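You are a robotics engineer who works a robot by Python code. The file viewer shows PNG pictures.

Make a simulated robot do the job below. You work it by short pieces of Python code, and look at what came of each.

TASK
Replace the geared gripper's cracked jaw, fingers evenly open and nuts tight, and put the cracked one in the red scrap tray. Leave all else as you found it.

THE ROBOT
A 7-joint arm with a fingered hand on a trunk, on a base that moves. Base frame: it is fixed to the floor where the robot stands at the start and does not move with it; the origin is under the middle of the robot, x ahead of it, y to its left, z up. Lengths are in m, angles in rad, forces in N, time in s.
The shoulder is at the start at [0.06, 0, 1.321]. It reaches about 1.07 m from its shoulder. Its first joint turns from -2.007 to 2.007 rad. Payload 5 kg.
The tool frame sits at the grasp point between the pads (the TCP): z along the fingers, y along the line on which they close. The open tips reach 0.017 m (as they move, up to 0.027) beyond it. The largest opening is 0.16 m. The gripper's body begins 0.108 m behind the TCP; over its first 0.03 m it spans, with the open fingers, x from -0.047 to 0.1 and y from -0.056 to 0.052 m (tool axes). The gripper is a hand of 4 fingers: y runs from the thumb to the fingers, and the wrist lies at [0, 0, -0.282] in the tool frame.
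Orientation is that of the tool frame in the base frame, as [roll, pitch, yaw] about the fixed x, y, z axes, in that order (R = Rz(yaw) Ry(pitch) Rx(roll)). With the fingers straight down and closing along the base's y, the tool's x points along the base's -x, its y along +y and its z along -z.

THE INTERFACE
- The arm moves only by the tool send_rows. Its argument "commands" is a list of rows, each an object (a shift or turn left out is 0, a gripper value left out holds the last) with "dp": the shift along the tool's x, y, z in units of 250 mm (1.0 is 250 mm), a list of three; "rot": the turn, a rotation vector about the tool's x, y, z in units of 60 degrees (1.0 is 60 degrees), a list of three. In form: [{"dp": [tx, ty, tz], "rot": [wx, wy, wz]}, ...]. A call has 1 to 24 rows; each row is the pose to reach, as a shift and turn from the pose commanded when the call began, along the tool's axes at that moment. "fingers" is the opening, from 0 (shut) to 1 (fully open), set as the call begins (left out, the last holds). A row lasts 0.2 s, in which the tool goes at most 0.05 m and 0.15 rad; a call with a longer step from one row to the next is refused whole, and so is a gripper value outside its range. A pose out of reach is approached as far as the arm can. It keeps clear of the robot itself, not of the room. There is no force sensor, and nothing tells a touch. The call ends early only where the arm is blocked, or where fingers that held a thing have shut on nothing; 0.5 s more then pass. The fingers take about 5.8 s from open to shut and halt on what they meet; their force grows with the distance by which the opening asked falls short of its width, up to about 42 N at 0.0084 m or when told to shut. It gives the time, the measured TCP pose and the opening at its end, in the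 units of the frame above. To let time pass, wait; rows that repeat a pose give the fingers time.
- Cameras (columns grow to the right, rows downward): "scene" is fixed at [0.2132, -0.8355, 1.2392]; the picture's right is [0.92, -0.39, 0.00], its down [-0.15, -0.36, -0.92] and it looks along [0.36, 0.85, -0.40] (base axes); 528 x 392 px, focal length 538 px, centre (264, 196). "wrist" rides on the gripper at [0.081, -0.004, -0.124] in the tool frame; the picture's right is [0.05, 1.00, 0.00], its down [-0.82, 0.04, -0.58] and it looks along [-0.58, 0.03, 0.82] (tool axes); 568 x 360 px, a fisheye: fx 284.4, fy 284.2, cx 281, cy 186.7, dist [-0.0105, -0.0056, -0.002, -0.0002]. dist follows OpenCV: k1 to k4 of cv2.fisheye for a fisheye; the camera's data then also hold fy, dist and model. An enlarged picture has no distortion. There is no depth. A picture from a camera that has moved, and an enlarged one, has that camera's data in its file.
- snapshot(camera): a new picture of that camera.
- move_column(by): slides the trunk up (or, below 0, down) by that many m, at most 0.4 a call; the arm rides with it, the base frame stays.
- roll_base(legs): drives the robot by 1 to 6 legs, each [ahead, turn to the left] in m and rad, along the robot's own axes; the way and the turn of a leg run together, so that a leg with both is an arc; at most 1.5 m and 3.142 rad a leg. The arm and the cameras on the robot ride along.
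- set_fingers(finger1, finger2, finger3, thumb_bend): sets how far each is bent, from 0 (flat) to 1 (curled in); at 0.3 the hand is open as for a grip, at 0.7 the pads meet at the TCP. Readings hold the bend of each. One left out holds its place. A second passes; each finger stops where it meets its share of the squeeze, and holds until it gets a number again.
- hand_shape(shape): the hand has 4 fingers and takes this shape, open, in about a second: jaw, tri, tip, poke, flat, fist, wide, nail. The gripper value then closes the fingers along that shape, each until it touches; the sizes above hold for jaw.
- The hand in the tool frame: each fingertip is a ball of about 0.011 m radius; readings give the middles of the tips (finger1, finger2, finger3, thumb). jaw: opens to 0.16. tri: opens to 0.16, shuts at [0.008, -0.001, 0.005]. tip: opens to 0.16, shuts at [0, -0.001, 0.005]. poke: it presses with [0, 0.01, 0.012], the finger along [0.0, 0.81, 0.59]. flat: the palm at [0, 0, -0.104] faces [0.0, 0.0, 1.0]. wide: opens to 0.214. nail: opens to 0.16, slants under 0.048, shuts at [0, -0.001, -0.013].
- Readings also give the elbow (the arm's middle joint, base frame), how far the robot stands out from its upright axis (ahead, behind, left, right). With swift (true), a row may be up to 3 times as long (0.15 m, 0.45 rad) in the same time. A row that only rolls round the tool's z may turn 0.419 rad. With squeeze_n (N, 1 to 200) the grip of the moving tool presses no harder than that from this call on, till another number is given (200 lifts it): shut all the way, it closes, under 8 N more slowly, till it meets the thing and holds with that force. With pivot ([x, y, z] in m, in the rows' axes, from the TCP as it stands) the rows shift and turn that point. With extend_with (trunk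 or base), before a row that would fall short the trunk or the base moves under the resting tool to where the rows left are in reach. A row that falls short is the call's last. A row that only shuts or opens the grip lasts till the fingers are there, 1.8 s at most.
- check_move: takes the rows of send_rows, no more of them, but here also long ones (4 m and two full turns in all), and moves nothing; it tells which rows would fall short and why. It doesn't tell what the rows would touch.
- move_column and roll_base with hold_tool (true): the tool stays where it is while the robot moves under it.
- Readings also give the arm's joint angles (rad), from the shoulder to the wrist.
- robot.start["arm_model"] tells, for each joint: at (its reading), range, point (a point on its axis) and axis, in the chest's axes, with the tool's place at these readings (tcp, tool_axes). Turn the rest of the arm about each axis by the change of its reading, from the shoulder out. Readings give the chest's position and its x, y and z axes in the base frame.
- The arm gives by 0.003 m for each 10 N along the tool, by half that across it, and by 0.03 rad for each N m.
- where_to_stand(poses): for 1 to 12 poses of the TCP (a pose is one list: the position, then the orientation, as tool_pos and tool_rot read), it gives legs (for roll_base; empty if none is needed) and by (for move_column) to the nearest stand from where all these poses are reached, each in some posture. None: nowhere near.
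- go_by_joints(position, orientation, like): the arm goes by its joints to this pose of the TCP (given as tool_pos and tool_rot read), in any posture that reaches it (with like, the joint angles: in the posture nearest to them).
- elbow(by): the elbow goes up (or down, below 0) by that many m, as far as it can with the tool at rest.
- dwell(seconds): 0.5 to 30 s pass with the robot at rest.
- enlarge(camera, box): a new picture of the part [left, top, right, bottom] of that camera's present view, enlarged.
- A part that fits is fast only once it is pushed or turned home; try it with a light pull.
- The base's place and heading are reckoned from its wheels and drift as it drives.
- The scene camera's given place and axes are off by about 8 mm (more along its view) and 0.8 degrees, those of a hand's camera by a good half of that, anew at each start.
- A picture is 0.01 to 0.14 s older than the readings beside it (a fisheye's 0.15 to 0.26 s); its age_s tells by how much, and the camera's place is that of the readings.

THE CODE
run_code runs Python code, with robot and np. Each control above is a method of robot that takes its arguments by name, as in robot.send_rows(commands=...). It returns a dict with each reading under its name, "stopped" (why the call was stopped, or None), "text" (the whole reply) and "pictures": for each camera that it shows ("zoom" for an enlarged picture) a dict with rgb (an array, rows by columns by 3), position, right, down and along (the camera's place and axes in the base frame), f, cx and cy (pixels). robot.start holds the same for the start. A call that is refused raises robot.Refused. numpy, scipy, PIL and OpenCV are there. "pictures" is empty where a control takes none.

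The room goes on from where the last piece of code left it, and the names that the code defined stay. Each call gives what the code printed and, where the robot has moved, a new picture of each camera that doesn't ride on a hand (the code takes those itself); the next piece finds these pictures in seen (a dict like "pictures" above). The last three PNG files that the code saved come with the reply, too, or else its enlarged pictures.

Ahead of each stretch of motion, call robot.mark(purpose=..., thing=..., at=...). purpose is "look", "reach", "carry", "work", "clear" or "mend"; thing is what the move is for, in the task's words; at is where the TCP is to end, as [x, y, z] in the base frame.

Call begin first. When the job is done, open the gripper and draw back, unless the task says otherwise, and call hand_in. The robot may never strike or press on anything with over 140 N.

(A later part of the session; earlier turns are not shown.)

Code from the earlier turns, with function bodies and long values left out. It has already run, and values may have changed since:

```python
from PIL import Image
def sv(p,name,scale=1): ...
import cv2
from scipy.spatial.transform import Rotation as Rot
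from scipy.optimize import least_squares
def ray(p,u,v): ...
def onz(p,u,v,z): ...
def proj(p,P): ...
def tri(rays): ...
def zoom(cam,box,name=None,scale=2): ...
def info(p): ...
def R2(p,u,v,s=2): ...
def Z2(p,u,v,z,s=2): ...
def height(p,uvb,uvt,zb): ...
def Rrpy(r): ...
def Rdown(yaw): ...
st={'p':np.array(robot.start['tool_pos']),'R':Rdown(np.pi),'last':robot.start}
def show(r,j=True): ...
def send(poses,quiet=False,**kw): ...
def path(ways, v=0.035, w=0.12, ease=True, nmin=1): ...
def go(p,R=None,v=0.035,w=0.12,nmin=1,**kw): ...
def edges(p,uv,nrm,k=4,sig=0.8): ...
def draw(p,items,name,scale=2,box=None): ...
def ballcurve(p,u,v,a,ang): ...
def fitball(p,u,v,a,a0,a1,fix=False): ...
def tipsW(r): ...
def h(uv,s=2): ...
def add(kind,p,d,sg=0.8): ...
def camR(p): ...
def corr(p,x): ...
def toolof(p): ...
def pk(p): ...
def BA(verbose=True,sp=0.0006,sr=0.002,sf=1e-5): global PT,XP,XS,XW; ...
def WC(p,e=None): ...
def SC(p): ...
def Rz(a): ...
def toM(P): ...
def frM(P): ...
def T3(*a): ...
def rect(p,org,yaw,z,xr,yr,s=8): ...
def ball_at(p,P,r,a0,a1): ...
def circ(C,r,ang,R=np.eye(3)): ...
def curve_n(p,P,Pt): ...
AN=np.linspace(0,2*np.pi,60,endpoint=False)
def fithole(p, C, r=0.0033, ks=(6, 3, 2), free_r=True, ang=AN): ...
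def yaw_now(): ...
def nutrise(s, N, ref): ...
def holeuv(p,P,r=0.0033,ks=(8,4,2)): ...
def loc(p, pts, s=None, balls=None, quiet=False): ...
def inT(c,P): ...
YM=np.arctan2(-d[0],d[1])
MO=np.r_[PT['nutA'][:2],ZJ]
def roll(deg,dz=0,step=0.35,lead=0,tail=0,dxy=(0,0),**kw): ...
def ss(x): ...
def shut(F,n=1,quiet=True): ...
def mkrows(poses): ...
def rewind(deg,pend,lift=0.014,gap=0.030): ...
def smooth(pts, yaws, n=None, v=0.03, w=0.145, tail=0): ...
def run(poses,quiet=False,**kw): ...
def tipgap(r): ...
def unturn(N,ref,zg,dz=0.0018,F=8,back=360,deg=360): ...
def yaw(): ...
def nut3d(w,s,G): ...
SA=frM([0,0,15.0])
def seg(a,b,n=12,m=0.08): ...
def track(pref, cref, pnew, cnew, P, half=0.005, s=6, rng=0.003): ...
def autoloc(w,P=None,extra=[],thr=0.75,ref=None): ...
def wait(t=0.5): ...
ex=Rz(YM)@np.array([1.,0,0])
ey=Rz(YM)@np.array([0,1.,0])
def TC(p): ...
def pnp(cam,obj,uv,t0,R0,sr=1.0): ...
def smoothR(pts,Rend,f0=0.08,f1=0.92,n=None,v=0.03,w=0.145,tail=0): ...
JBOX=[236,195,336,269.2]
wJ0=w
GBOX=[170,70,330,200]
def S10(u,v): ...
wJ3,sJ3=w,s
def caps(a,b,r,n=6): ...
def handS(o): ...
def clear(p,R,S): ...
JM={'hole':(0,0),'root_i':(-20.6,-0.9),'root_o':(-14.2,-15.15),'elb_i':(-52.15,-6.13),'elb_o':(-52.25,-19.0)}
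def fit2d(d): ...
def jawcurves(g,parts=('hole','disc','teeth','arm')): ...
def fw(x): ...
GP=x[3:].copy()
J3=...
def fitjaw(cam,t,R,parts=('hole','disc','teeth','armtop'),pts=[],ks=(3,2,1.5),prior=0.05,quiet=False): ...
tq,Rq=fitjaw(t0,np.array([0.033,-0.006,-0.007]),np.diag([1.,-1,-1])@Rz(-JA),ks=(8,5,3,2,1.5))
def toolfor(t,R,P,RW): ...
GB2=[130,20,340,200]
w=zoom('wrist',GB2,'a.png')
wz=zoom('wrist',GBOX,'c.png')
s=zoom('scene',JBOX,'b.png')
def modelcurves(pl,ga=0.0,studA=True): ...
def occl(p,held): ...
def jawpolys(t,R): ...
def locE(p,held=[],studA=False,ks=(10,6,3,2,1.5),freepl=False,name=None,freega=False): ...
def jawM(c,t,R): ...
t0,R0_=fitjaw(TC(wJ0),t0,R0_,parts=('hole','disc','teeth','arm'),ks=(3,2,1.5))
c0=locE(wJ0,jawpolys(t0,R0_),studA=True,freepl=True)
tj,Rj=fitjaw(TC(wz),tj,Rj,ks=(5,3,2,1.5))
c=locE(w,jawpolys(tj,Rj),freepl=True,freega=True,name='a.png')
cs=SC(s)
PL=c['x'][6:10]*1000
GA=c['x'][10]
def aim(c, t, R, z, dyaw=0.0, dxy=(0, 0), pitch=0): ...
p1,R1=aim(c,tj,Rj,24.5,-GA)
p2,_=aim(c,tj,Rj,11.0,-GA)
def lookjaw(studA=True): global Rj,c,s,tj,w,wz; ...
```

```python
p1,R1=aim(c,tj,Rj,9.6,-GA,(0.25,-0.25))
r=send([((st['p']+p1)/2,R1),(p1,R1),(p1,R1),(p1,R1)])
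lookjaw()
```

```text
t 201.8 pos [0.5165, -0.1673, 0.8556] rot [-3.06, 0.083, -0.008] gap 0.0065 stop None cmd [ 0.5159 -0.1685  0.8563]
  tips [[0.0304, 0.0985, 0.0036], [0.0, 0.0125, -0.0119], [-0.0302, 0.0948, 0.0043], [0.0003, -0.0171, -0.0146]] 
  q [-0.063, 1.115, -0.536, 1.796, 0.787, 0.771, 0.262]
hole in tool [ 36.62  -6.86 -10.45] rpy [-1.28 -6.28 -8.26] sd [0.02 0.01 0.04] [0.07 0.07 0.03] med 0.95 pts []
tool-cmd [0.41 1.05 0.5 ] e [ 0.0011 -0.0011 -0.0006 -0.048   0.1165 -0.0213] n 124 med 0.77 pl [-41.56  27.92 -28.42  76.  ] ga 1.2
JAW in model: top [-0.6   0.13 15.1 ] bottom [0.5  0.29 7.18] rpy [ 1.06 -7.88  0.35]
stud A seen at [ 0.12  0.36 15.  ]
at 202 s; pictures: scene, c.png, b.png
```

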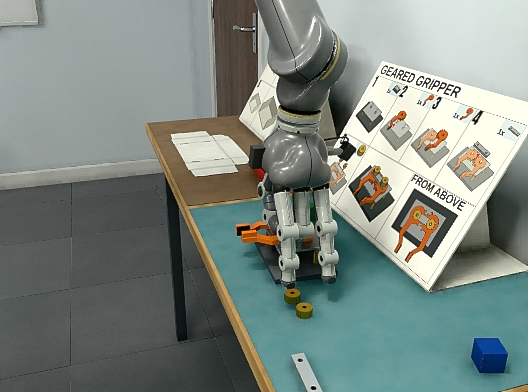

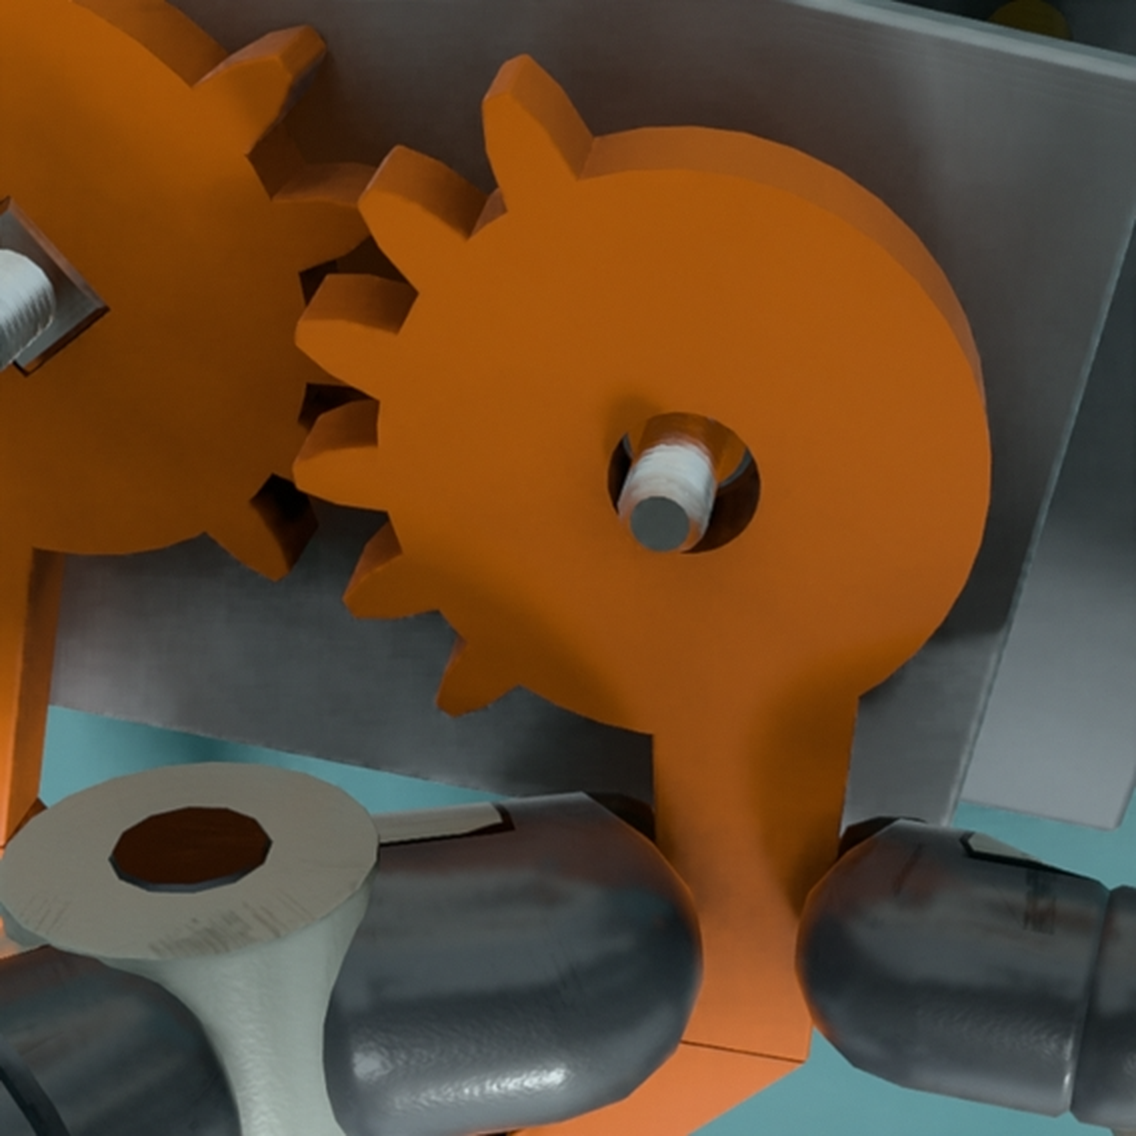

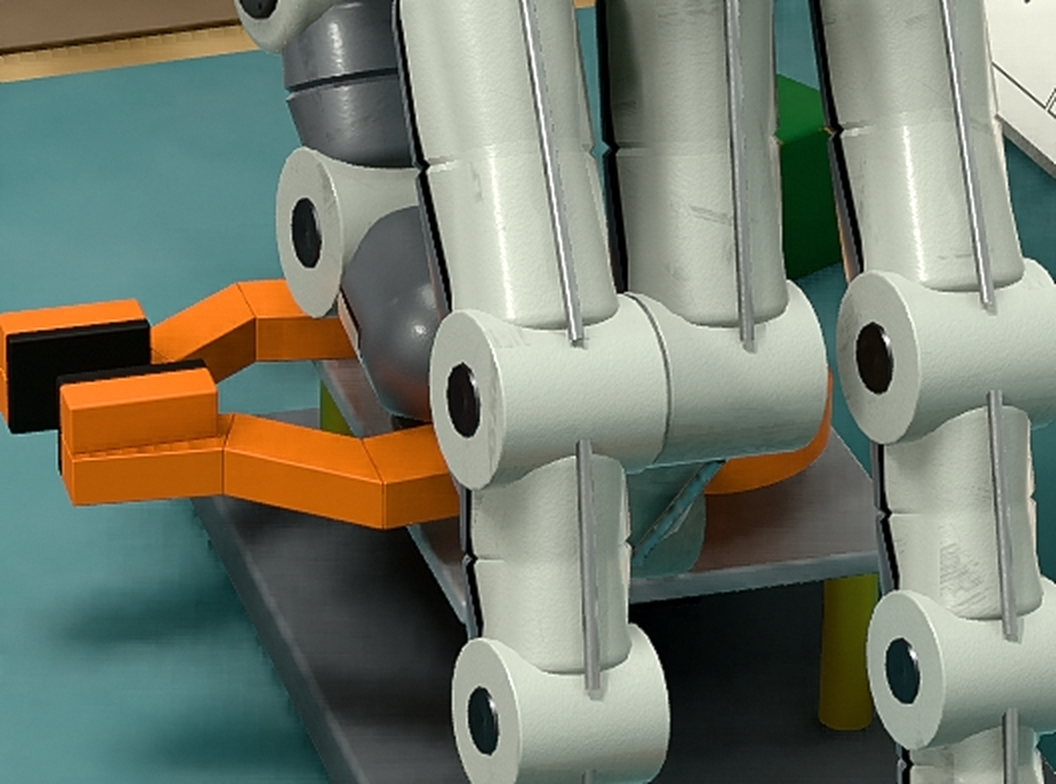

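```python
def rob(r): return np.sign(r)*np.sqrt(np.log1p(r*r))
def locE(p,held=[],studA=False,ks=(12,8,5,3,2,1.5),freepl=False,name=None,freega=False,quiet=False):
    m=occl(p,held); rd=st['last']; best=None
    t_,R_=toolof(p); starts=[np.zeros(6),np.r_[st['p']+[0.0002,0.0012,0]-t_,0,0,0]]
    for e0 in starts:
        x=np.r_[e0,PL/1000,GA]
        for k in ks:
            c=WC(p,x[:6]); P,Q,Wt=modelcurves(x[6:10]*1000,x[10],studA); a,n=curve_n(c,P,Q); ins=(a.min(1)>4)&(a.max(1)<563); ai=np.clip(a,0,567).astype(int)
            isA=np.linalg.norm(P-SA,axis=1)<0.003
            e,g=edges(p,a,n,k); ok=ins&((m[ai[:,1],ai[:,0]]==0)|isA)&(g>1.2)
            if k>4: Wt=np.ones(len(Wt))
            f=lambda x:np.r_[0.5*rob((((proj(WC(p,x[:6]),modelcurves(x[6:10]*1000,x[10],studA)[0])-e)*n).sum(1)*Wt)[ok]/max(0.3,k/3)),x[:3]/0.002,x[3:6]/0.003,(x[6:10]-PL/1000)/(0.001 if freepl else 0.00005),(x[10]-GA)/(0.01 if freega else 0.0003)]
            z=least_squares(f,x,x_scale=0.001); x=z.x
        sc=(np.abs(z.fun[:ok.sum()])<0.4).sum()
        if best is None or sc>best[0]: best=(sc,x,ok)
    sc,x,ok=best; XP[pk(p)]=x[:6]; c=WC(p)
    if not quiet: print('tool-cmd',((c['t']-st['p'])*1000).round(2),'e',x[:6].round(4),'inliers',sc,'/',ok.sum(),'ga',np.degrees(x[10]).round(2))
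    if name: draw(p,[(proj(c,modelcurves(x[6:10]*1000,x[10],studA)[0])[ok],(0,255,255))],name,2)
    c['x']=x; return c
c=locE(w,jawpolys(tj,Rj),studA=True,freega=True,name='a.png'); jawM(c,tj,Rj); print('stud A seen at',toM(fithole(WC(wz),SA,0.002,ks=(3,2,1.5))[0]).round(2))
print('old jaw when lifted'); fitjaw(TC(wJ3),tq+[0,0,-0.0025],Rot.from_euler('y',0.11).as_matrix()@Rq,ks=(6,3,2,1.5));
```

```text
tool-cmd [ 0.53  0.99 -0.71] e [ 0.0012 -0.0011 -0.0018 -0.0006  0.0002  0.0017] inliers 216 / 229 ga 0.15
JAW in model: top [ 0.94 -0.81  9.85] bottom [ 1.06 -0.43  1.86] rpy [ 2.72 -0.82 -0.77]
stud A seen at [ 0.45  0.03 15.  ]
old jaw when lifted
hole in tool [33.23 -7.36 -8.52] rpy [-1.52 -5.3  -8.38] sd [0.02 0.01 0.04] [0.08 0.07 0.03] med 0.95 pts []
at 202 s; pictures: a.png
```

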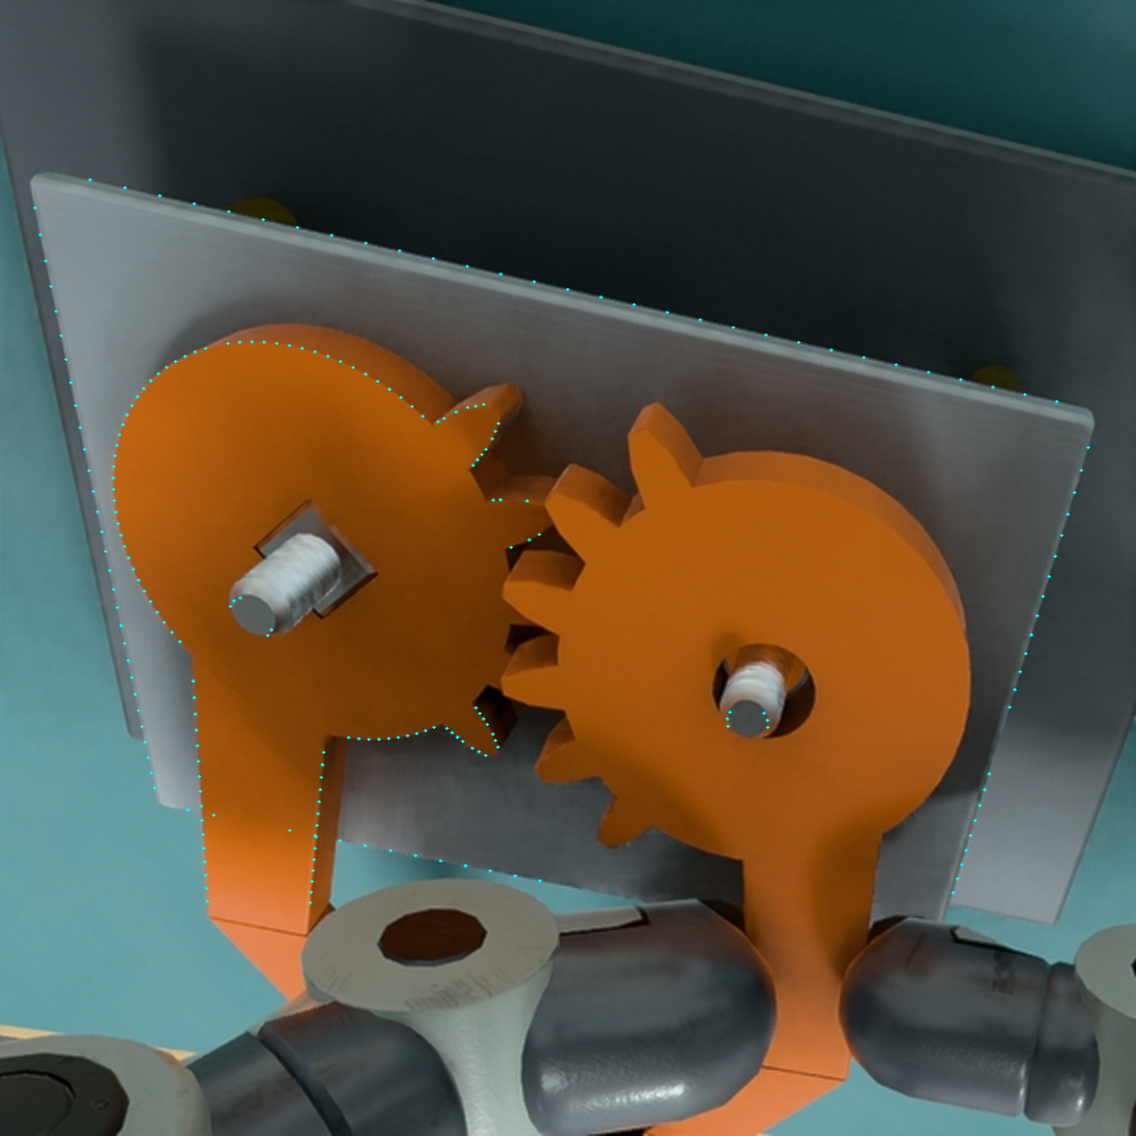

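```python
p1,R1=aim(c,tj,Rj,9.4,-GA,(0.3,-0.15))
Rm=Rot.from_matrix([st['R'],R1]).mean().as_matrix()
r=send([((st['p']+p1)/2,Rm),(p1,R1),(p1,R1),(p1,R1)])
lookjaw()
```

```text
t 202.7 pos [0.5158, -0.1681, 0.8577] rot [-3.099, 0.106, -0.007] gap 0.0065 stop None cmd [ 0.5153 -0.1684  0.8569]
  tips [[0.0304, 0.0985, 0.0036], [0.0, 0.0125, -0.0119], [-0.0302, 0.0948, 0.0043], [0.0003, -0.0171, -0.0146]] 
  q [-0.11, 1.127, -0.567, 1.792, 0.763, 0.77, 0.312]
hole in tool [ 36.62  -6.85 -10.45] rpy [-1.21 -6.28 -8.28] sd [0.01 0.01 0.04] [0.08 0.07 0.03] med 0.91 pts []
tool-cmd [-0.15  0.98 -0.6 ] e [ 0.0001  0.0004 -0.0013 -0.      0.0006  0.0017] inliers 216 / 238 ga 0.2
JAW in model: top [-0.31 -0.45  9.5 ] bottom [-0.32 -0.42  1.5 ] rpy [ 0.27  0.09 -0.42]
stud A seen at [ 0.36  0.05 15.  ]
at 203 s; pictures: scene, c.png, b.png
```

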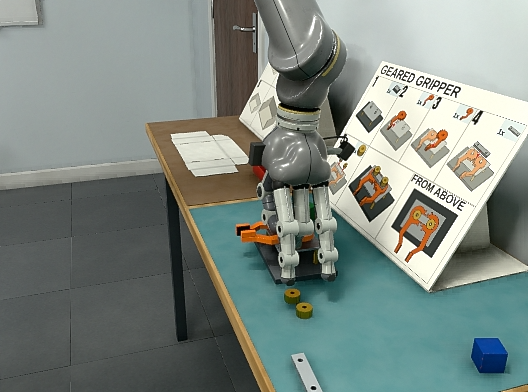

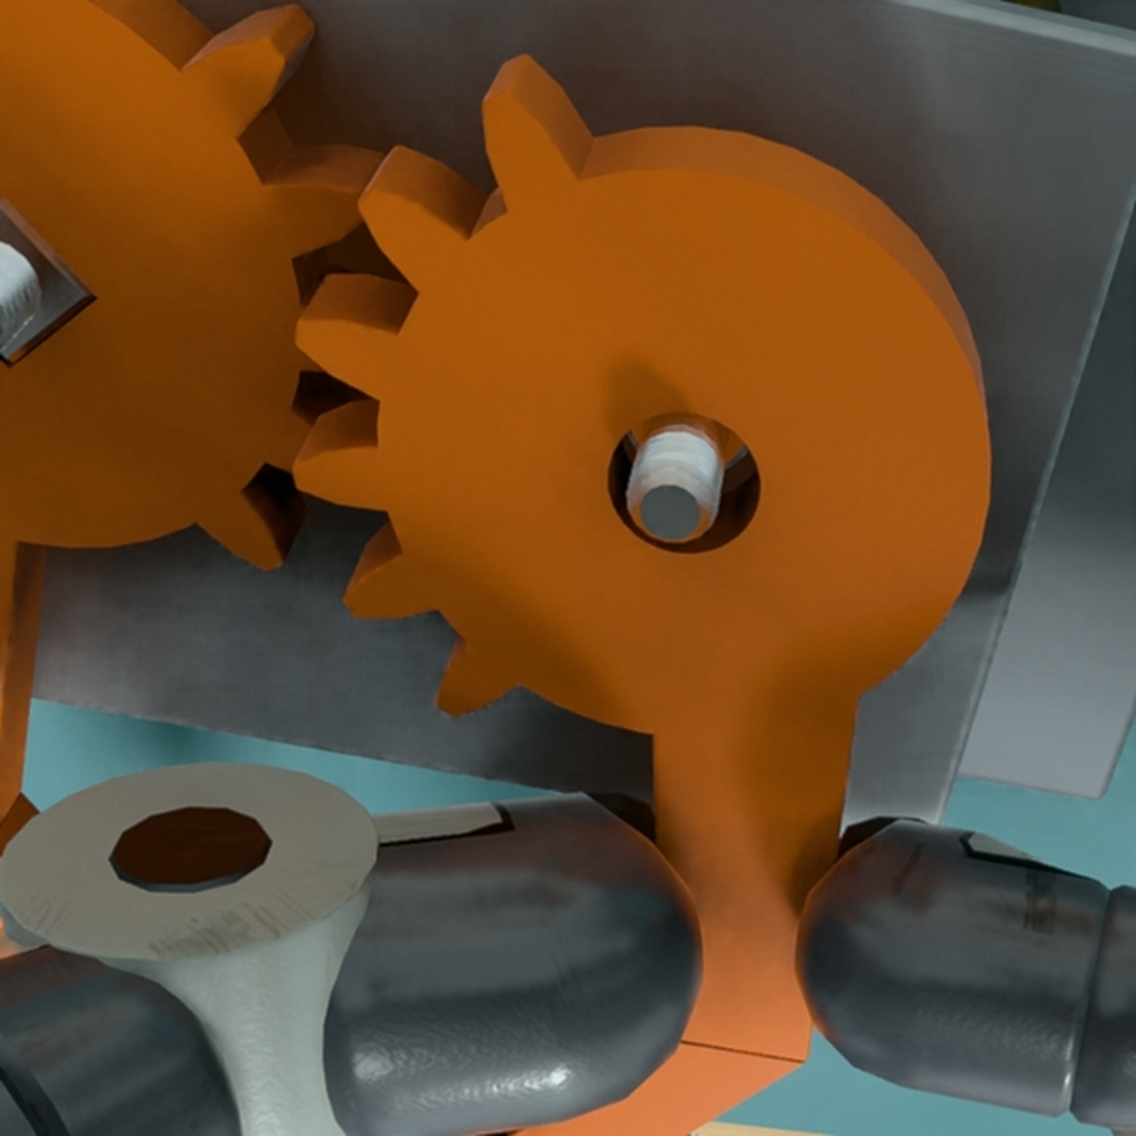

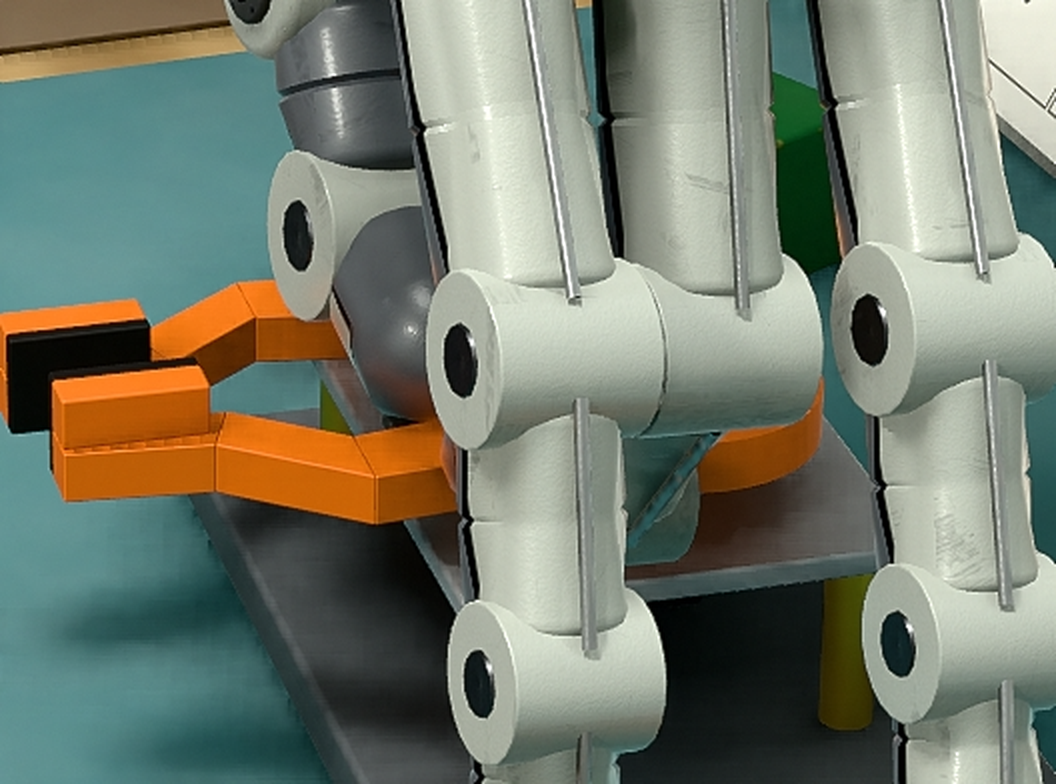

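```python
p1=st['p']+ex*0.00045+ey*0.00025
r=send([(p1-[0,0,z],st['R']) for z in(0.0003,0.001,0.002,0.003,0.0037,0.0037,0.0037)])
lookjaw()
```

```text
t 204.2 pos [0.5158, -0.1667, 0.8546] rot [-3.099, 0.106, -0.005] gap 0.0065 stop None cmd [ 0.5157 -0.1683  0.8532]
  tips [[0.0304, 0.0985, 0.0036], [0.0, 0.0125, -0.0119], [-0.0302, 0.0948, 0.0043], [0.0003, -0.0171, -0.0146]] 
  q [-0.108, 1.136, -0.562, 1.785, 0.766, 0.766, 0.314]
hole in tool [ 37.08  -6.69 -12.31] rpy [-3.55 -3.83 -7.92] sd [0.04 0.02 0.09] [0.24 0.17 0.05] med 1.64 pts []
tool-cmd [ 0.24  1.04 -0.79] e [-0.0001 -0.0008  0.0003  0.0001  0.0002  0.0023] inliers 204 / 227 ga 0.21
JAW in model: top [ 1.2  -0.25  7.43] bottom [ 0.85 -0.53 -0.56] rpy [-2.   2.5  0. ]
stud A seen at [ 0.47  0.04 15.  ]
at 204 s; pictures: scene, c.png, b.png
```

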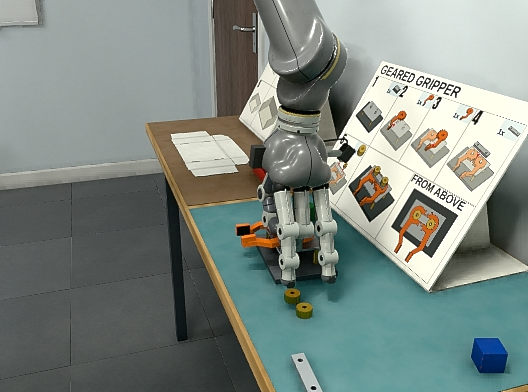

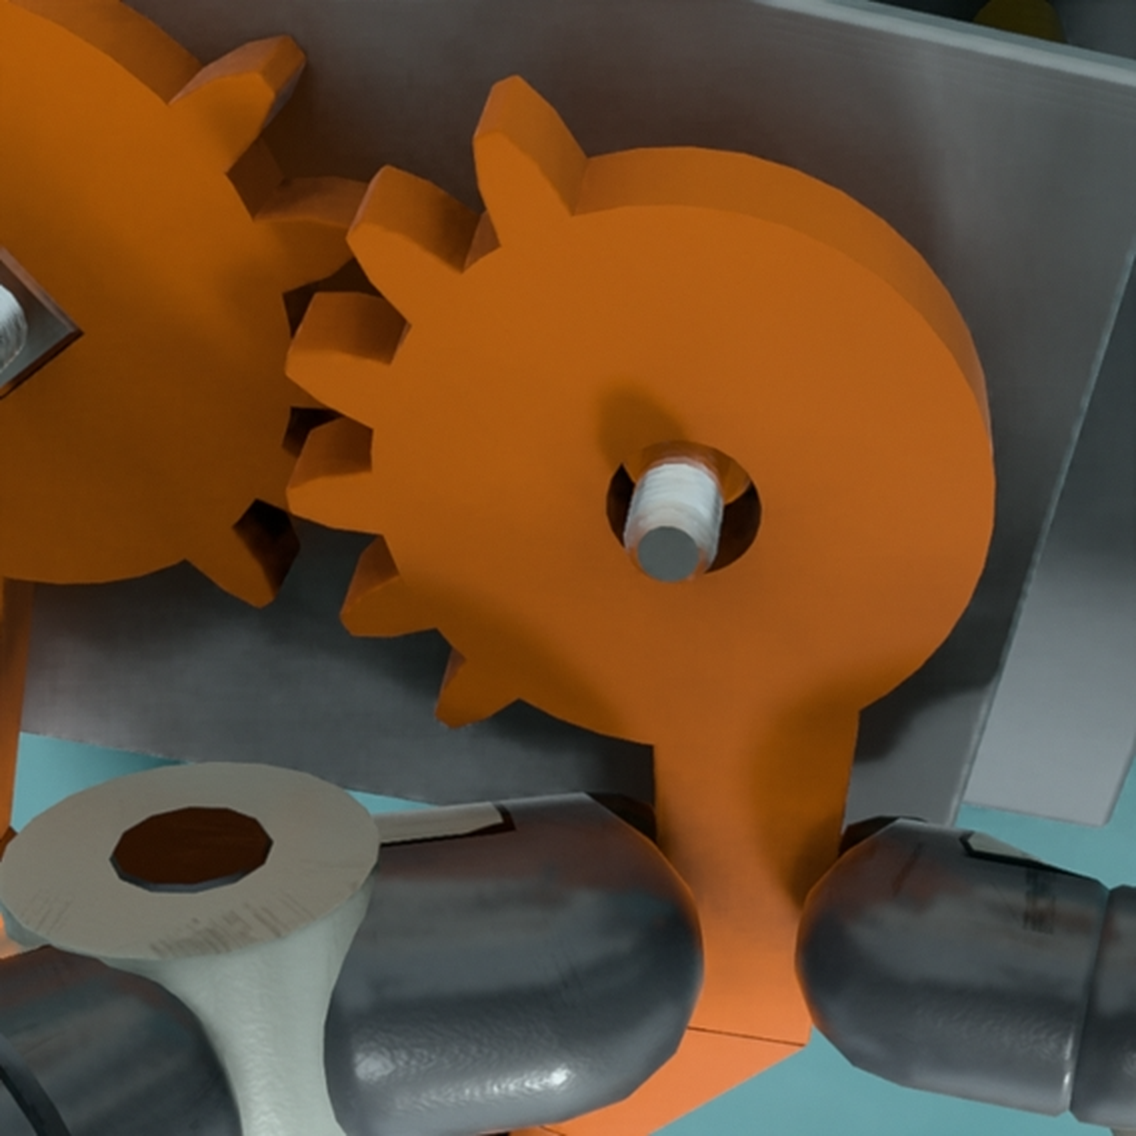

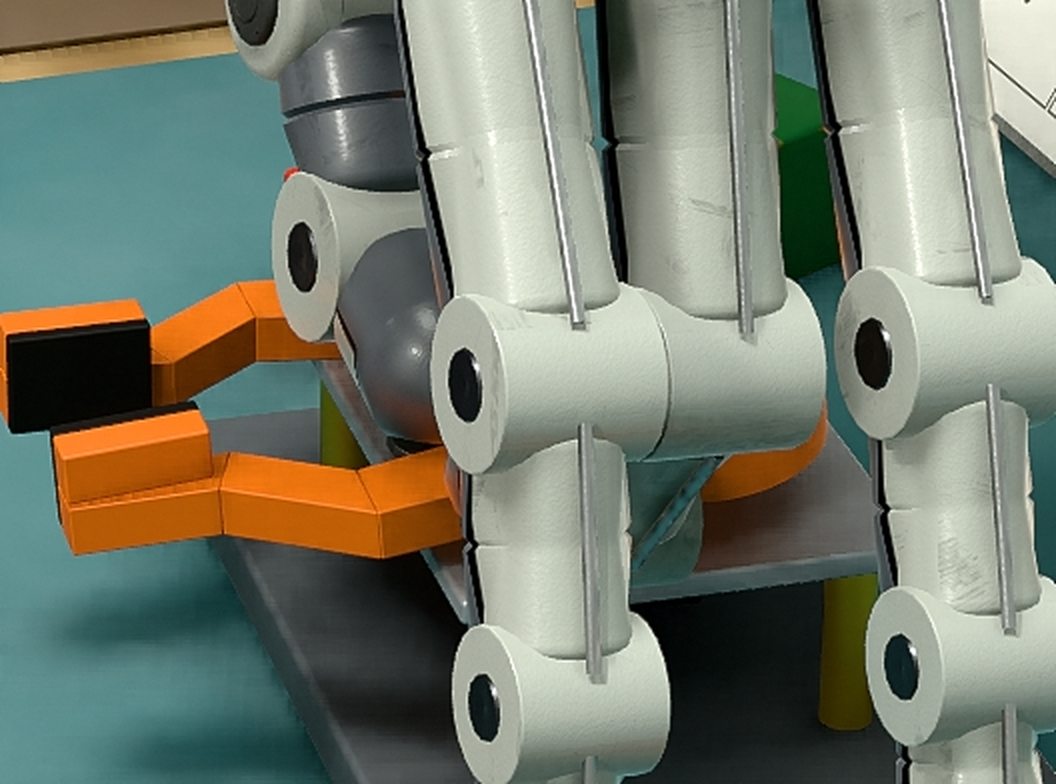

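```python
def jawscore(cam,t,R):
    P,Q=jawcurves(GP,('hole','disc','teeth','armtop')); a,n=curve_n(cam,t+P@R.T,t+Q@R.T); e,g=edges(cam,a,n,2); return int(((np.abs(((a-e)*n).sum(1))<0.6)&(g>1.5)).sum())
def refitjaw(cam,t,R,dp=(0,-3,-6,3,6)):
    best=None; piv=np.array([0.002,0,-0.002])
    for d in dp:
        Rp=Rot.from_euler('y',-np.radians(d)).as_matrix(); t1,R1=fitjaw(cam,piv+Rp@(t-piv),Rp@R,ks=(6,3,2,1.5),quiet=True,prior=0.2); sc=jawscore(cam,t1,R1)
        if best is None or sc>best[0]: best=(sc,t1,R1)
    print('score',best[0],end=' '); return fitjaw(cam,best[1],best[2],ks=(1.5,),prior=0.2)
tj_free,Rj_free=np.array([0.03662,-0.00685,-0.01045]),np.diag([1.,-1,-1])@Rot.from_euler('xyz',[-1.21,-6.28,-8.28],degrees=True).as_matrix()
tj,Rj=refitjaw(TC(wz),tj_free,Rj_free); jawM(c,tj,Rj)
def toothpoly(a):
    Rd,rh,w0_,w1_,w2_,rt,da=GP; r0=np.sqrt(Rd**2-w0_**2)
    return np.array([[r0,w0_,0],[24,w1_,0],[rt,w2_,0],[rt,-w2_,0],[24,-w1_,0],[r0,-w0_,0]])@Rz(a).T
def mesh(c,t,R,name='a.png'):
    im=np.full((900,900,3),255,np.uint8); f=lambda P:(np.c_[(P[:,0]+20)*22.5,(33-P[:,1])*22.5]*16).astype(np.int32)
    Gs=[toothpoly(np.radians(-45-22.5*k)+c['x'][10])+[0,48,0] for k in range(5)]
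    for P in Gs: cv2.polylines(im,[f(P)],False,(200,0,0),1,cv2.LINE_AA,4)
    cv2.polylines(im,[f(circ([0,0,0],4.7,AN))],True,(200,0,0),1,cv2.LINE_AA,4)
    tw=lambda P: toM(c['t']+(t+(P-[0,0,8])/1000@R.T)@c['R'].T)
    for k in range(6):
        P=tw(toothpoly(np.radians(33.75+22.5*k))); cv2.polylines(im,[f(P)],False,(0,0,200),1,cv2.LINE_AA,4)
        D=np.vstack([seg(P[i],P[i+1],15,0)[0] for i in range(5)])
        d=[round(-max(cv2.pointPolygonTest(Gp[:,:2].astype(np.float32),(float(q[0]),float(q[1])),True) for q in D),2) for Gp in Gs]
        if 1<=k<=4: print(' tooth',k,'gaps',[x for x in d if x<1.5],'z',P[1,2].round(2))
    cv2.polylines(im,[f(tw(circ([0,0,0],GP[1],AN)))],True,(0,0,200),1,cv2.LINE_AA,4)
    if name: Image.fromarray(im).save(name)
mesh(c,tj,Rj)
```

```text
score 187 hole in tool [ 35.89  -6.74 -13.02] rpy [  0.07 -11.2   -8.4 ] sd [0.02 0.01 0.04] [0.06 0.06 0.03] med 0.9 pts []
JAW in model: top [ 0.1  -0.39  8.26] bottom [ 0.78 -0.18  0.29] rpy [ 1.56 -4.85 -0.67]
 tooth 1 gaps [] z 1.86
 tooth 2 gaps [0.23] z 1.18
 tooth 3 gaps [0.11] z 0.37
 tooth 4 gaps [] z -0.45
at 204 s; pictures: a.png
```

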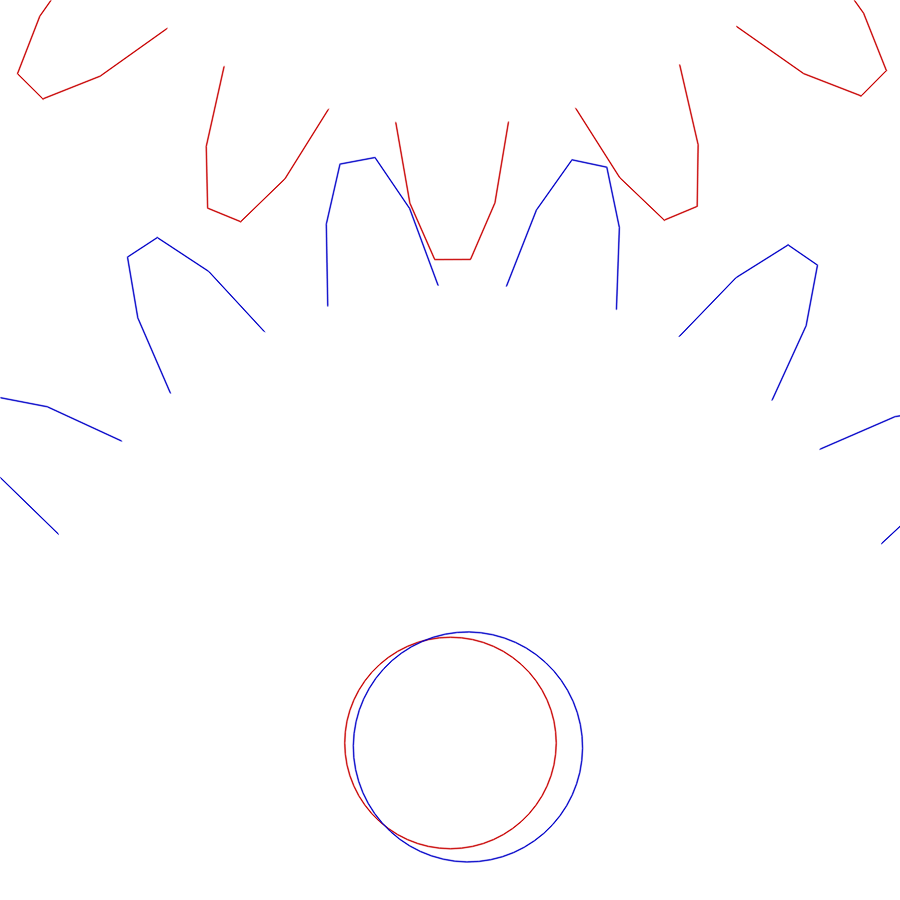

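```python
def lookjaw(studA=True):
    global w,wz,s,c,tj,Rj
    w=zoom('wrist',GB2); wz=zoom('wrist',GBOX,'c.png'); s=zoom('scene',JBOX,'b.png')
    tj,Rj=refitjaw(TC(wz),tj,Rj); c=locE(w,jawpolys(tj,Rj),studA=studA,freega=True); jawM(c,tj,Rj); mesh(c,tj,Rj,None)
p1=st['p']-ex*0.0008+ey*0.00015
r=send([((st['p']+p1)/2,st['R'])]+[(p1,st['R'])]*3)
lookjaw()
```

```text
t 205.1 pos [0.5159, -0.1667, 0.8546] rot [-3.099, 0.106, -0.005] gap 0.0065 stop None cmd [ 0.515  -0.168   0.8532]
  tips [[0.0304, 0.0985, 0.0036], [0.0, 0.0125, -0.0119], [-0.0302, 0.0948, 0.0043], [0.0003, -0.0171, -0.0146]] 
  q [-0.108, 1.136, -0.562, 1.785, 0.766, 0.766, 0.314]
score 186 hole in tool [ 35.9   -6.8  -12.97] rpy [ -0.12 -11.19  -8.36] sd [0.02 0.01 0.04] [0.06 0.06 0.03] med 0.98 pts []
tool-cmd [ 1.02  0.7  -0.7 ] e [-0.0002 -0.0009  0.0004  0.      0.0005  0.0021] inliers 196 / 217 ga 0.21
JAW in model: top [ 0.12 -0.38  8.32] bottom [ 0.8  -0.2   0.35] rpy [ 1.37 -4.86 -0.62]
 tooth 1 gaps [] z 1.84
 tooth 2 gaps [0.24] z 1.16
 tooth 3 gaps [0.11] z 0.35
 tooth 4 gaps [] z -0.46
at 205 s; pictures: scene, c.png, b.png
```

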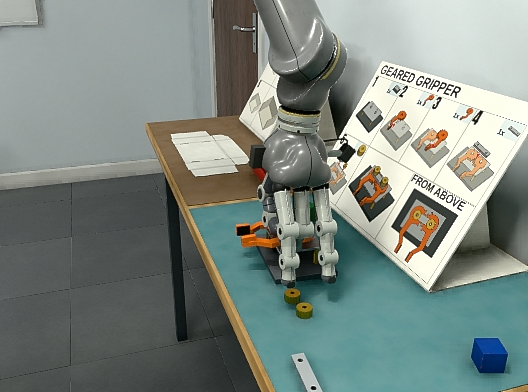

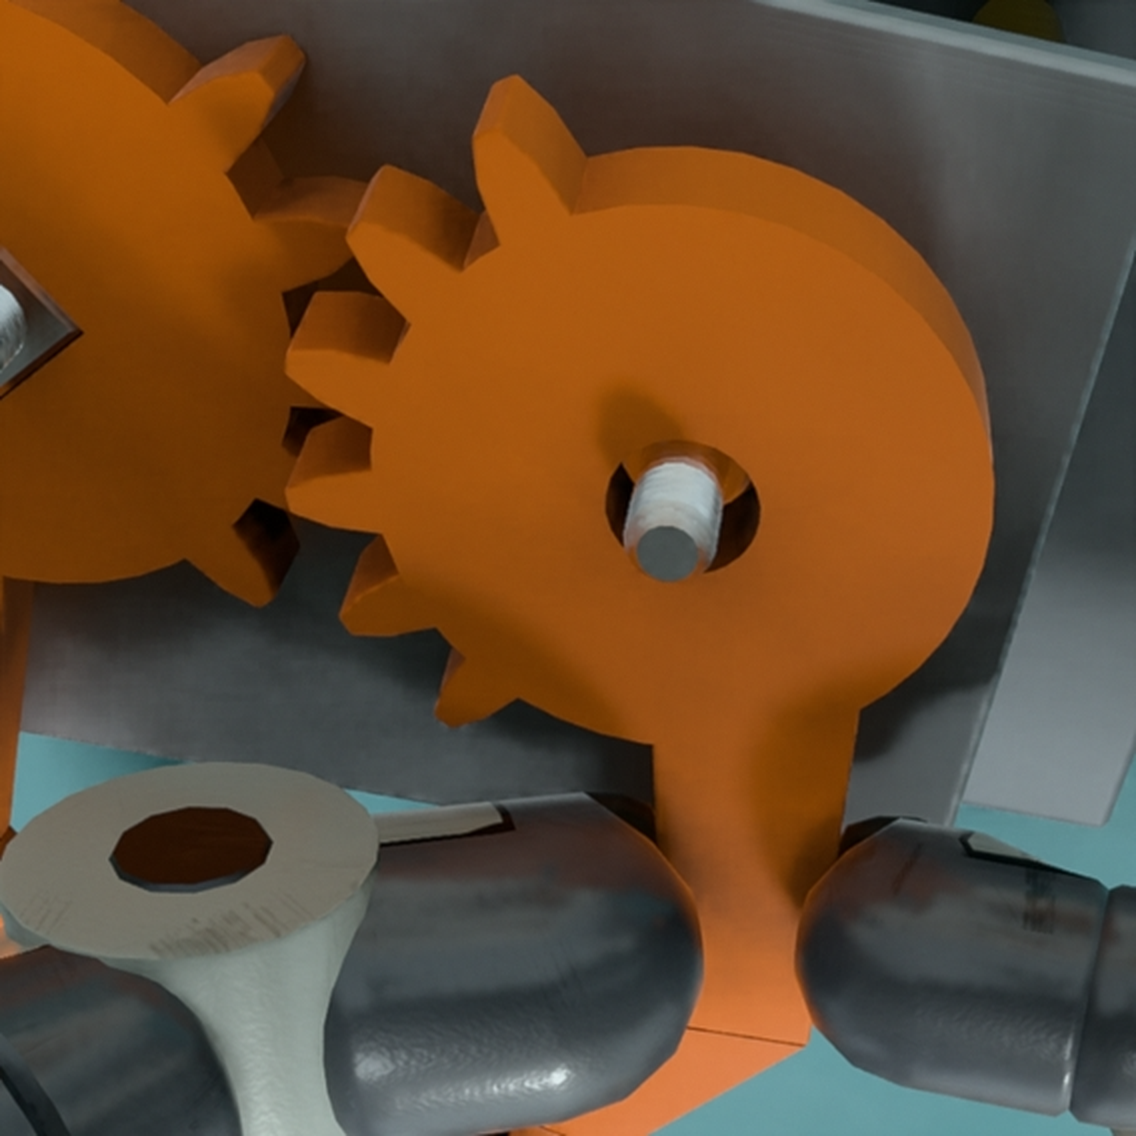

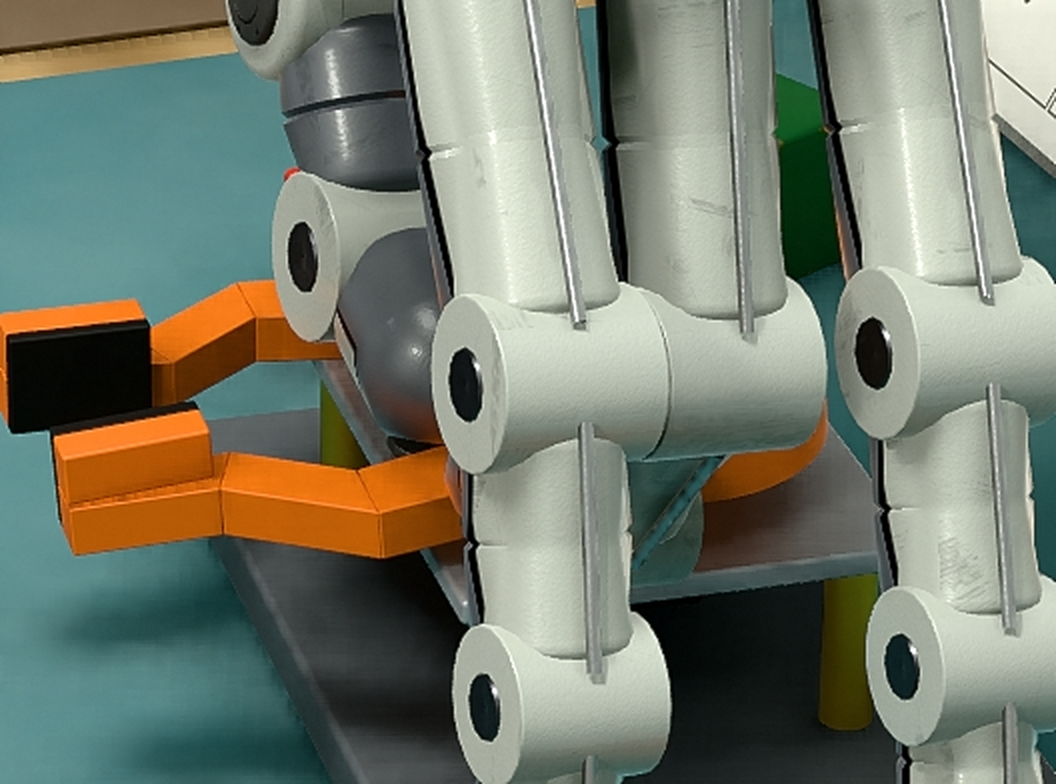

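```python
p1=st['p']-ex*0.0006
r=send([(p1,st['R'])]*3)
lookjaw()
```

```text
t 205.8 pos [0.5146, -0.1667, 0.8541] rot [-3.099, 0.106, -0.005] gap 0.0065 stop None cmd [ 0.5144 -0.1679  0.8532]
  tips [[0.0304, 0.0985, 0.0036], [0.0, 0.0125, -0.0119], [-0.0302, 0.0948, 0.0043], [0.0003, -0.0171, -0.0146]] 
  q [-0.108, 1.134, -0.562, 1.789, 0.768, 0.764, 0.312]
score 195 hole in tool [ 35.94  -6.76 -12.95] rpy [ -0.1  -11.1   -8.45] sd [0.02 0.01 0.04] [0.06 0.05 0.02] med 0.92 pts []
tool-cmd [ 0.84  1.03 -0.92] e [-0.0001 -0.001  -0.     -0.0002 -0.0002  0.0021] inliers 205 / 221 ga 0.2
JAW in model: top [-0.67 -0.11  8.06] bottom [-0.    0.08  0.09] rpy [ 1.39 -4.75 -0.7 ]
 tooth 1 gaps [] z 1.57
 tooth 2 gaps [0.74, 1.03] z 0.9
 tooth 3 gaps [0.72, 0.95] z 0.11
 tooth 4 gaps [] z -0.69
at 206 s; pictures: scene, c.png, b.png
```

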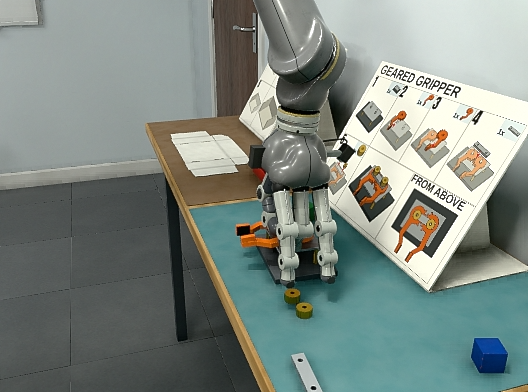

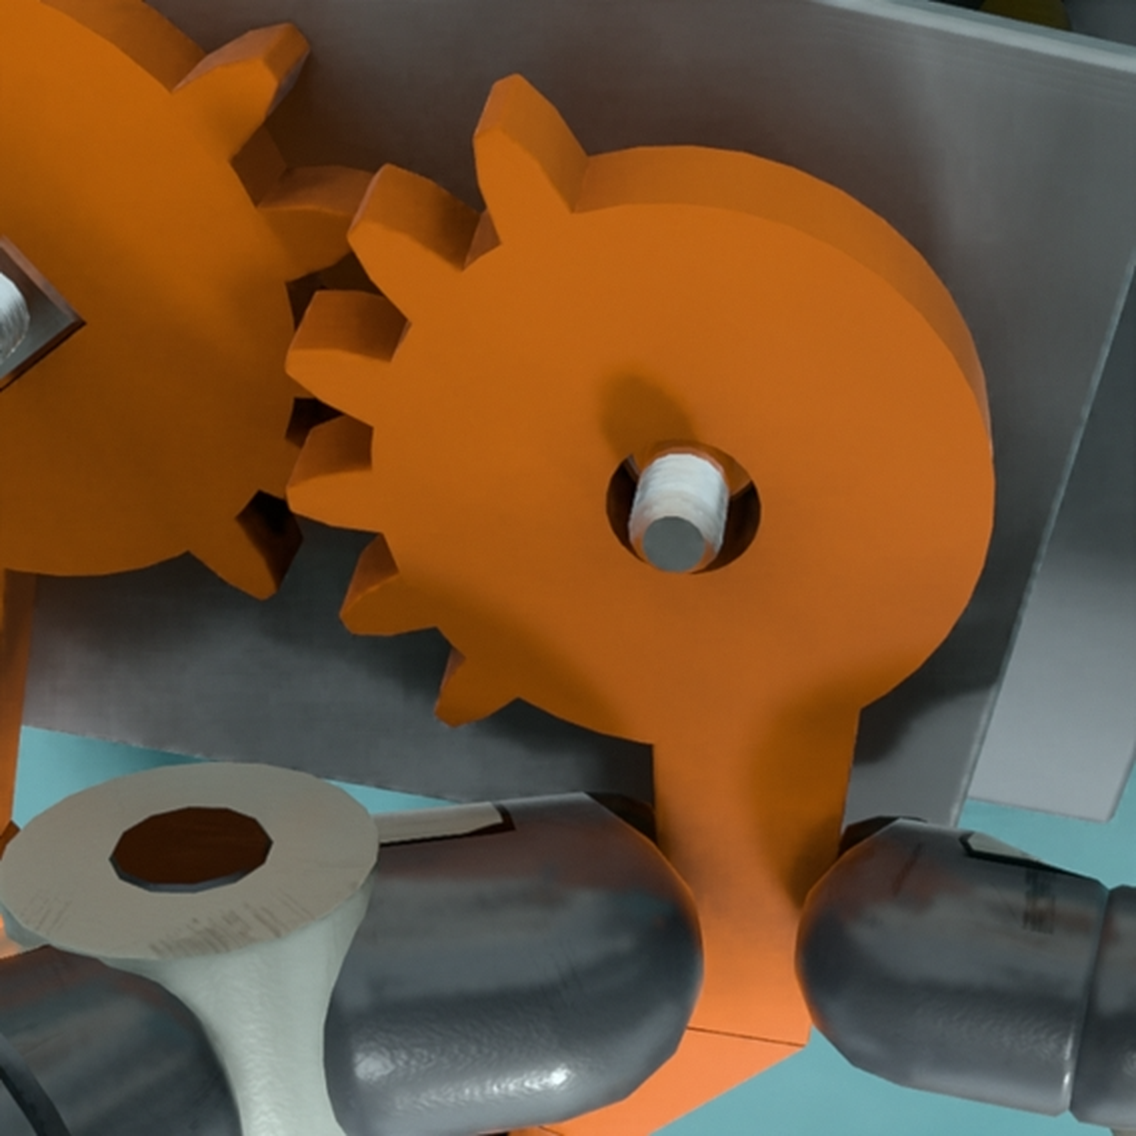

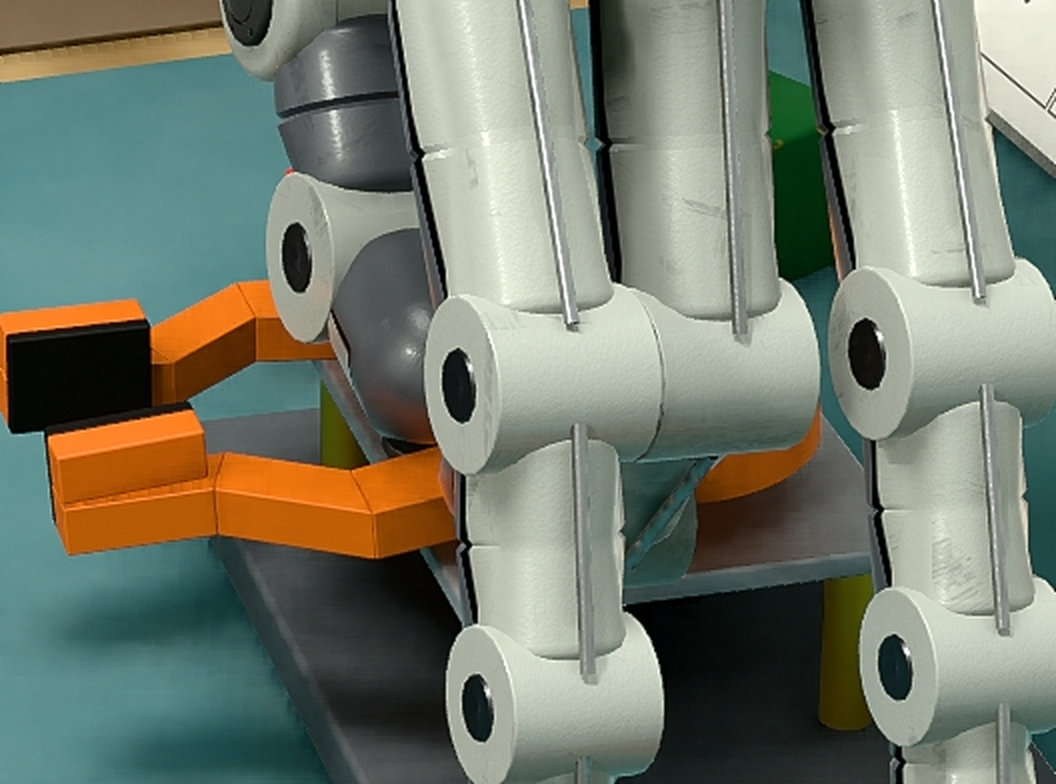

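```python
p1,R1=aim(c,tj,Rj,4.8,-GA,(0.4,0.0))
poses=path([(p1,R1)],v=0.001,w=0.02,ease=False)
r=send(poses+[poses[-1]]*2)
lookjaw()
```

```text
t 207.4 pos [0.5157, -0.1664, 0.8524] rot [-3.113, 0.198, 0.008] gap 0.0063 stop None cmd [ 0.5148 -0.1684  0.8532]
  tips [[0.0304, 0.0985, 0.0036], [0.0, 0.0125, -0.0119], [-0.0302, 0.0948, 0.0043], [0.0003, -0.0171, -0.0146]] 
  q [-0.152, 1.19, -0.614, 1.707, 0.639, 0.892, 0.391]
score 178 hole in tool [ 35.85  -6.82 -13.1 ] rpy [ -0.22 -11.59  -8.39] sd [0.02 0.01 0.04] [0.06 0.07 0.02] med 1.0 pts []
tool-cmd [ 0.32  0.87 -0.39] e [ 0.0012 -0.0009 -0.0004 -0.0015  0.0013  0.0016] inliers 201 / 218 ga 0.16
JAW in model: top [-0.22  0.07  5.36] bottom [-0.18  0.03 -2.64] rpy [-0.25 -0.34  0.3 ]
 tooth 1 gaps [] z -2.66
 tooth 2 gaps [1.15, 0.56] z -2.73
 tooth 3 gaps [1.25, 0.54] z -2.78
 tooth 4 gaps [] z -2.81
at 207 s; pictures: scene, c.png, b.png
```

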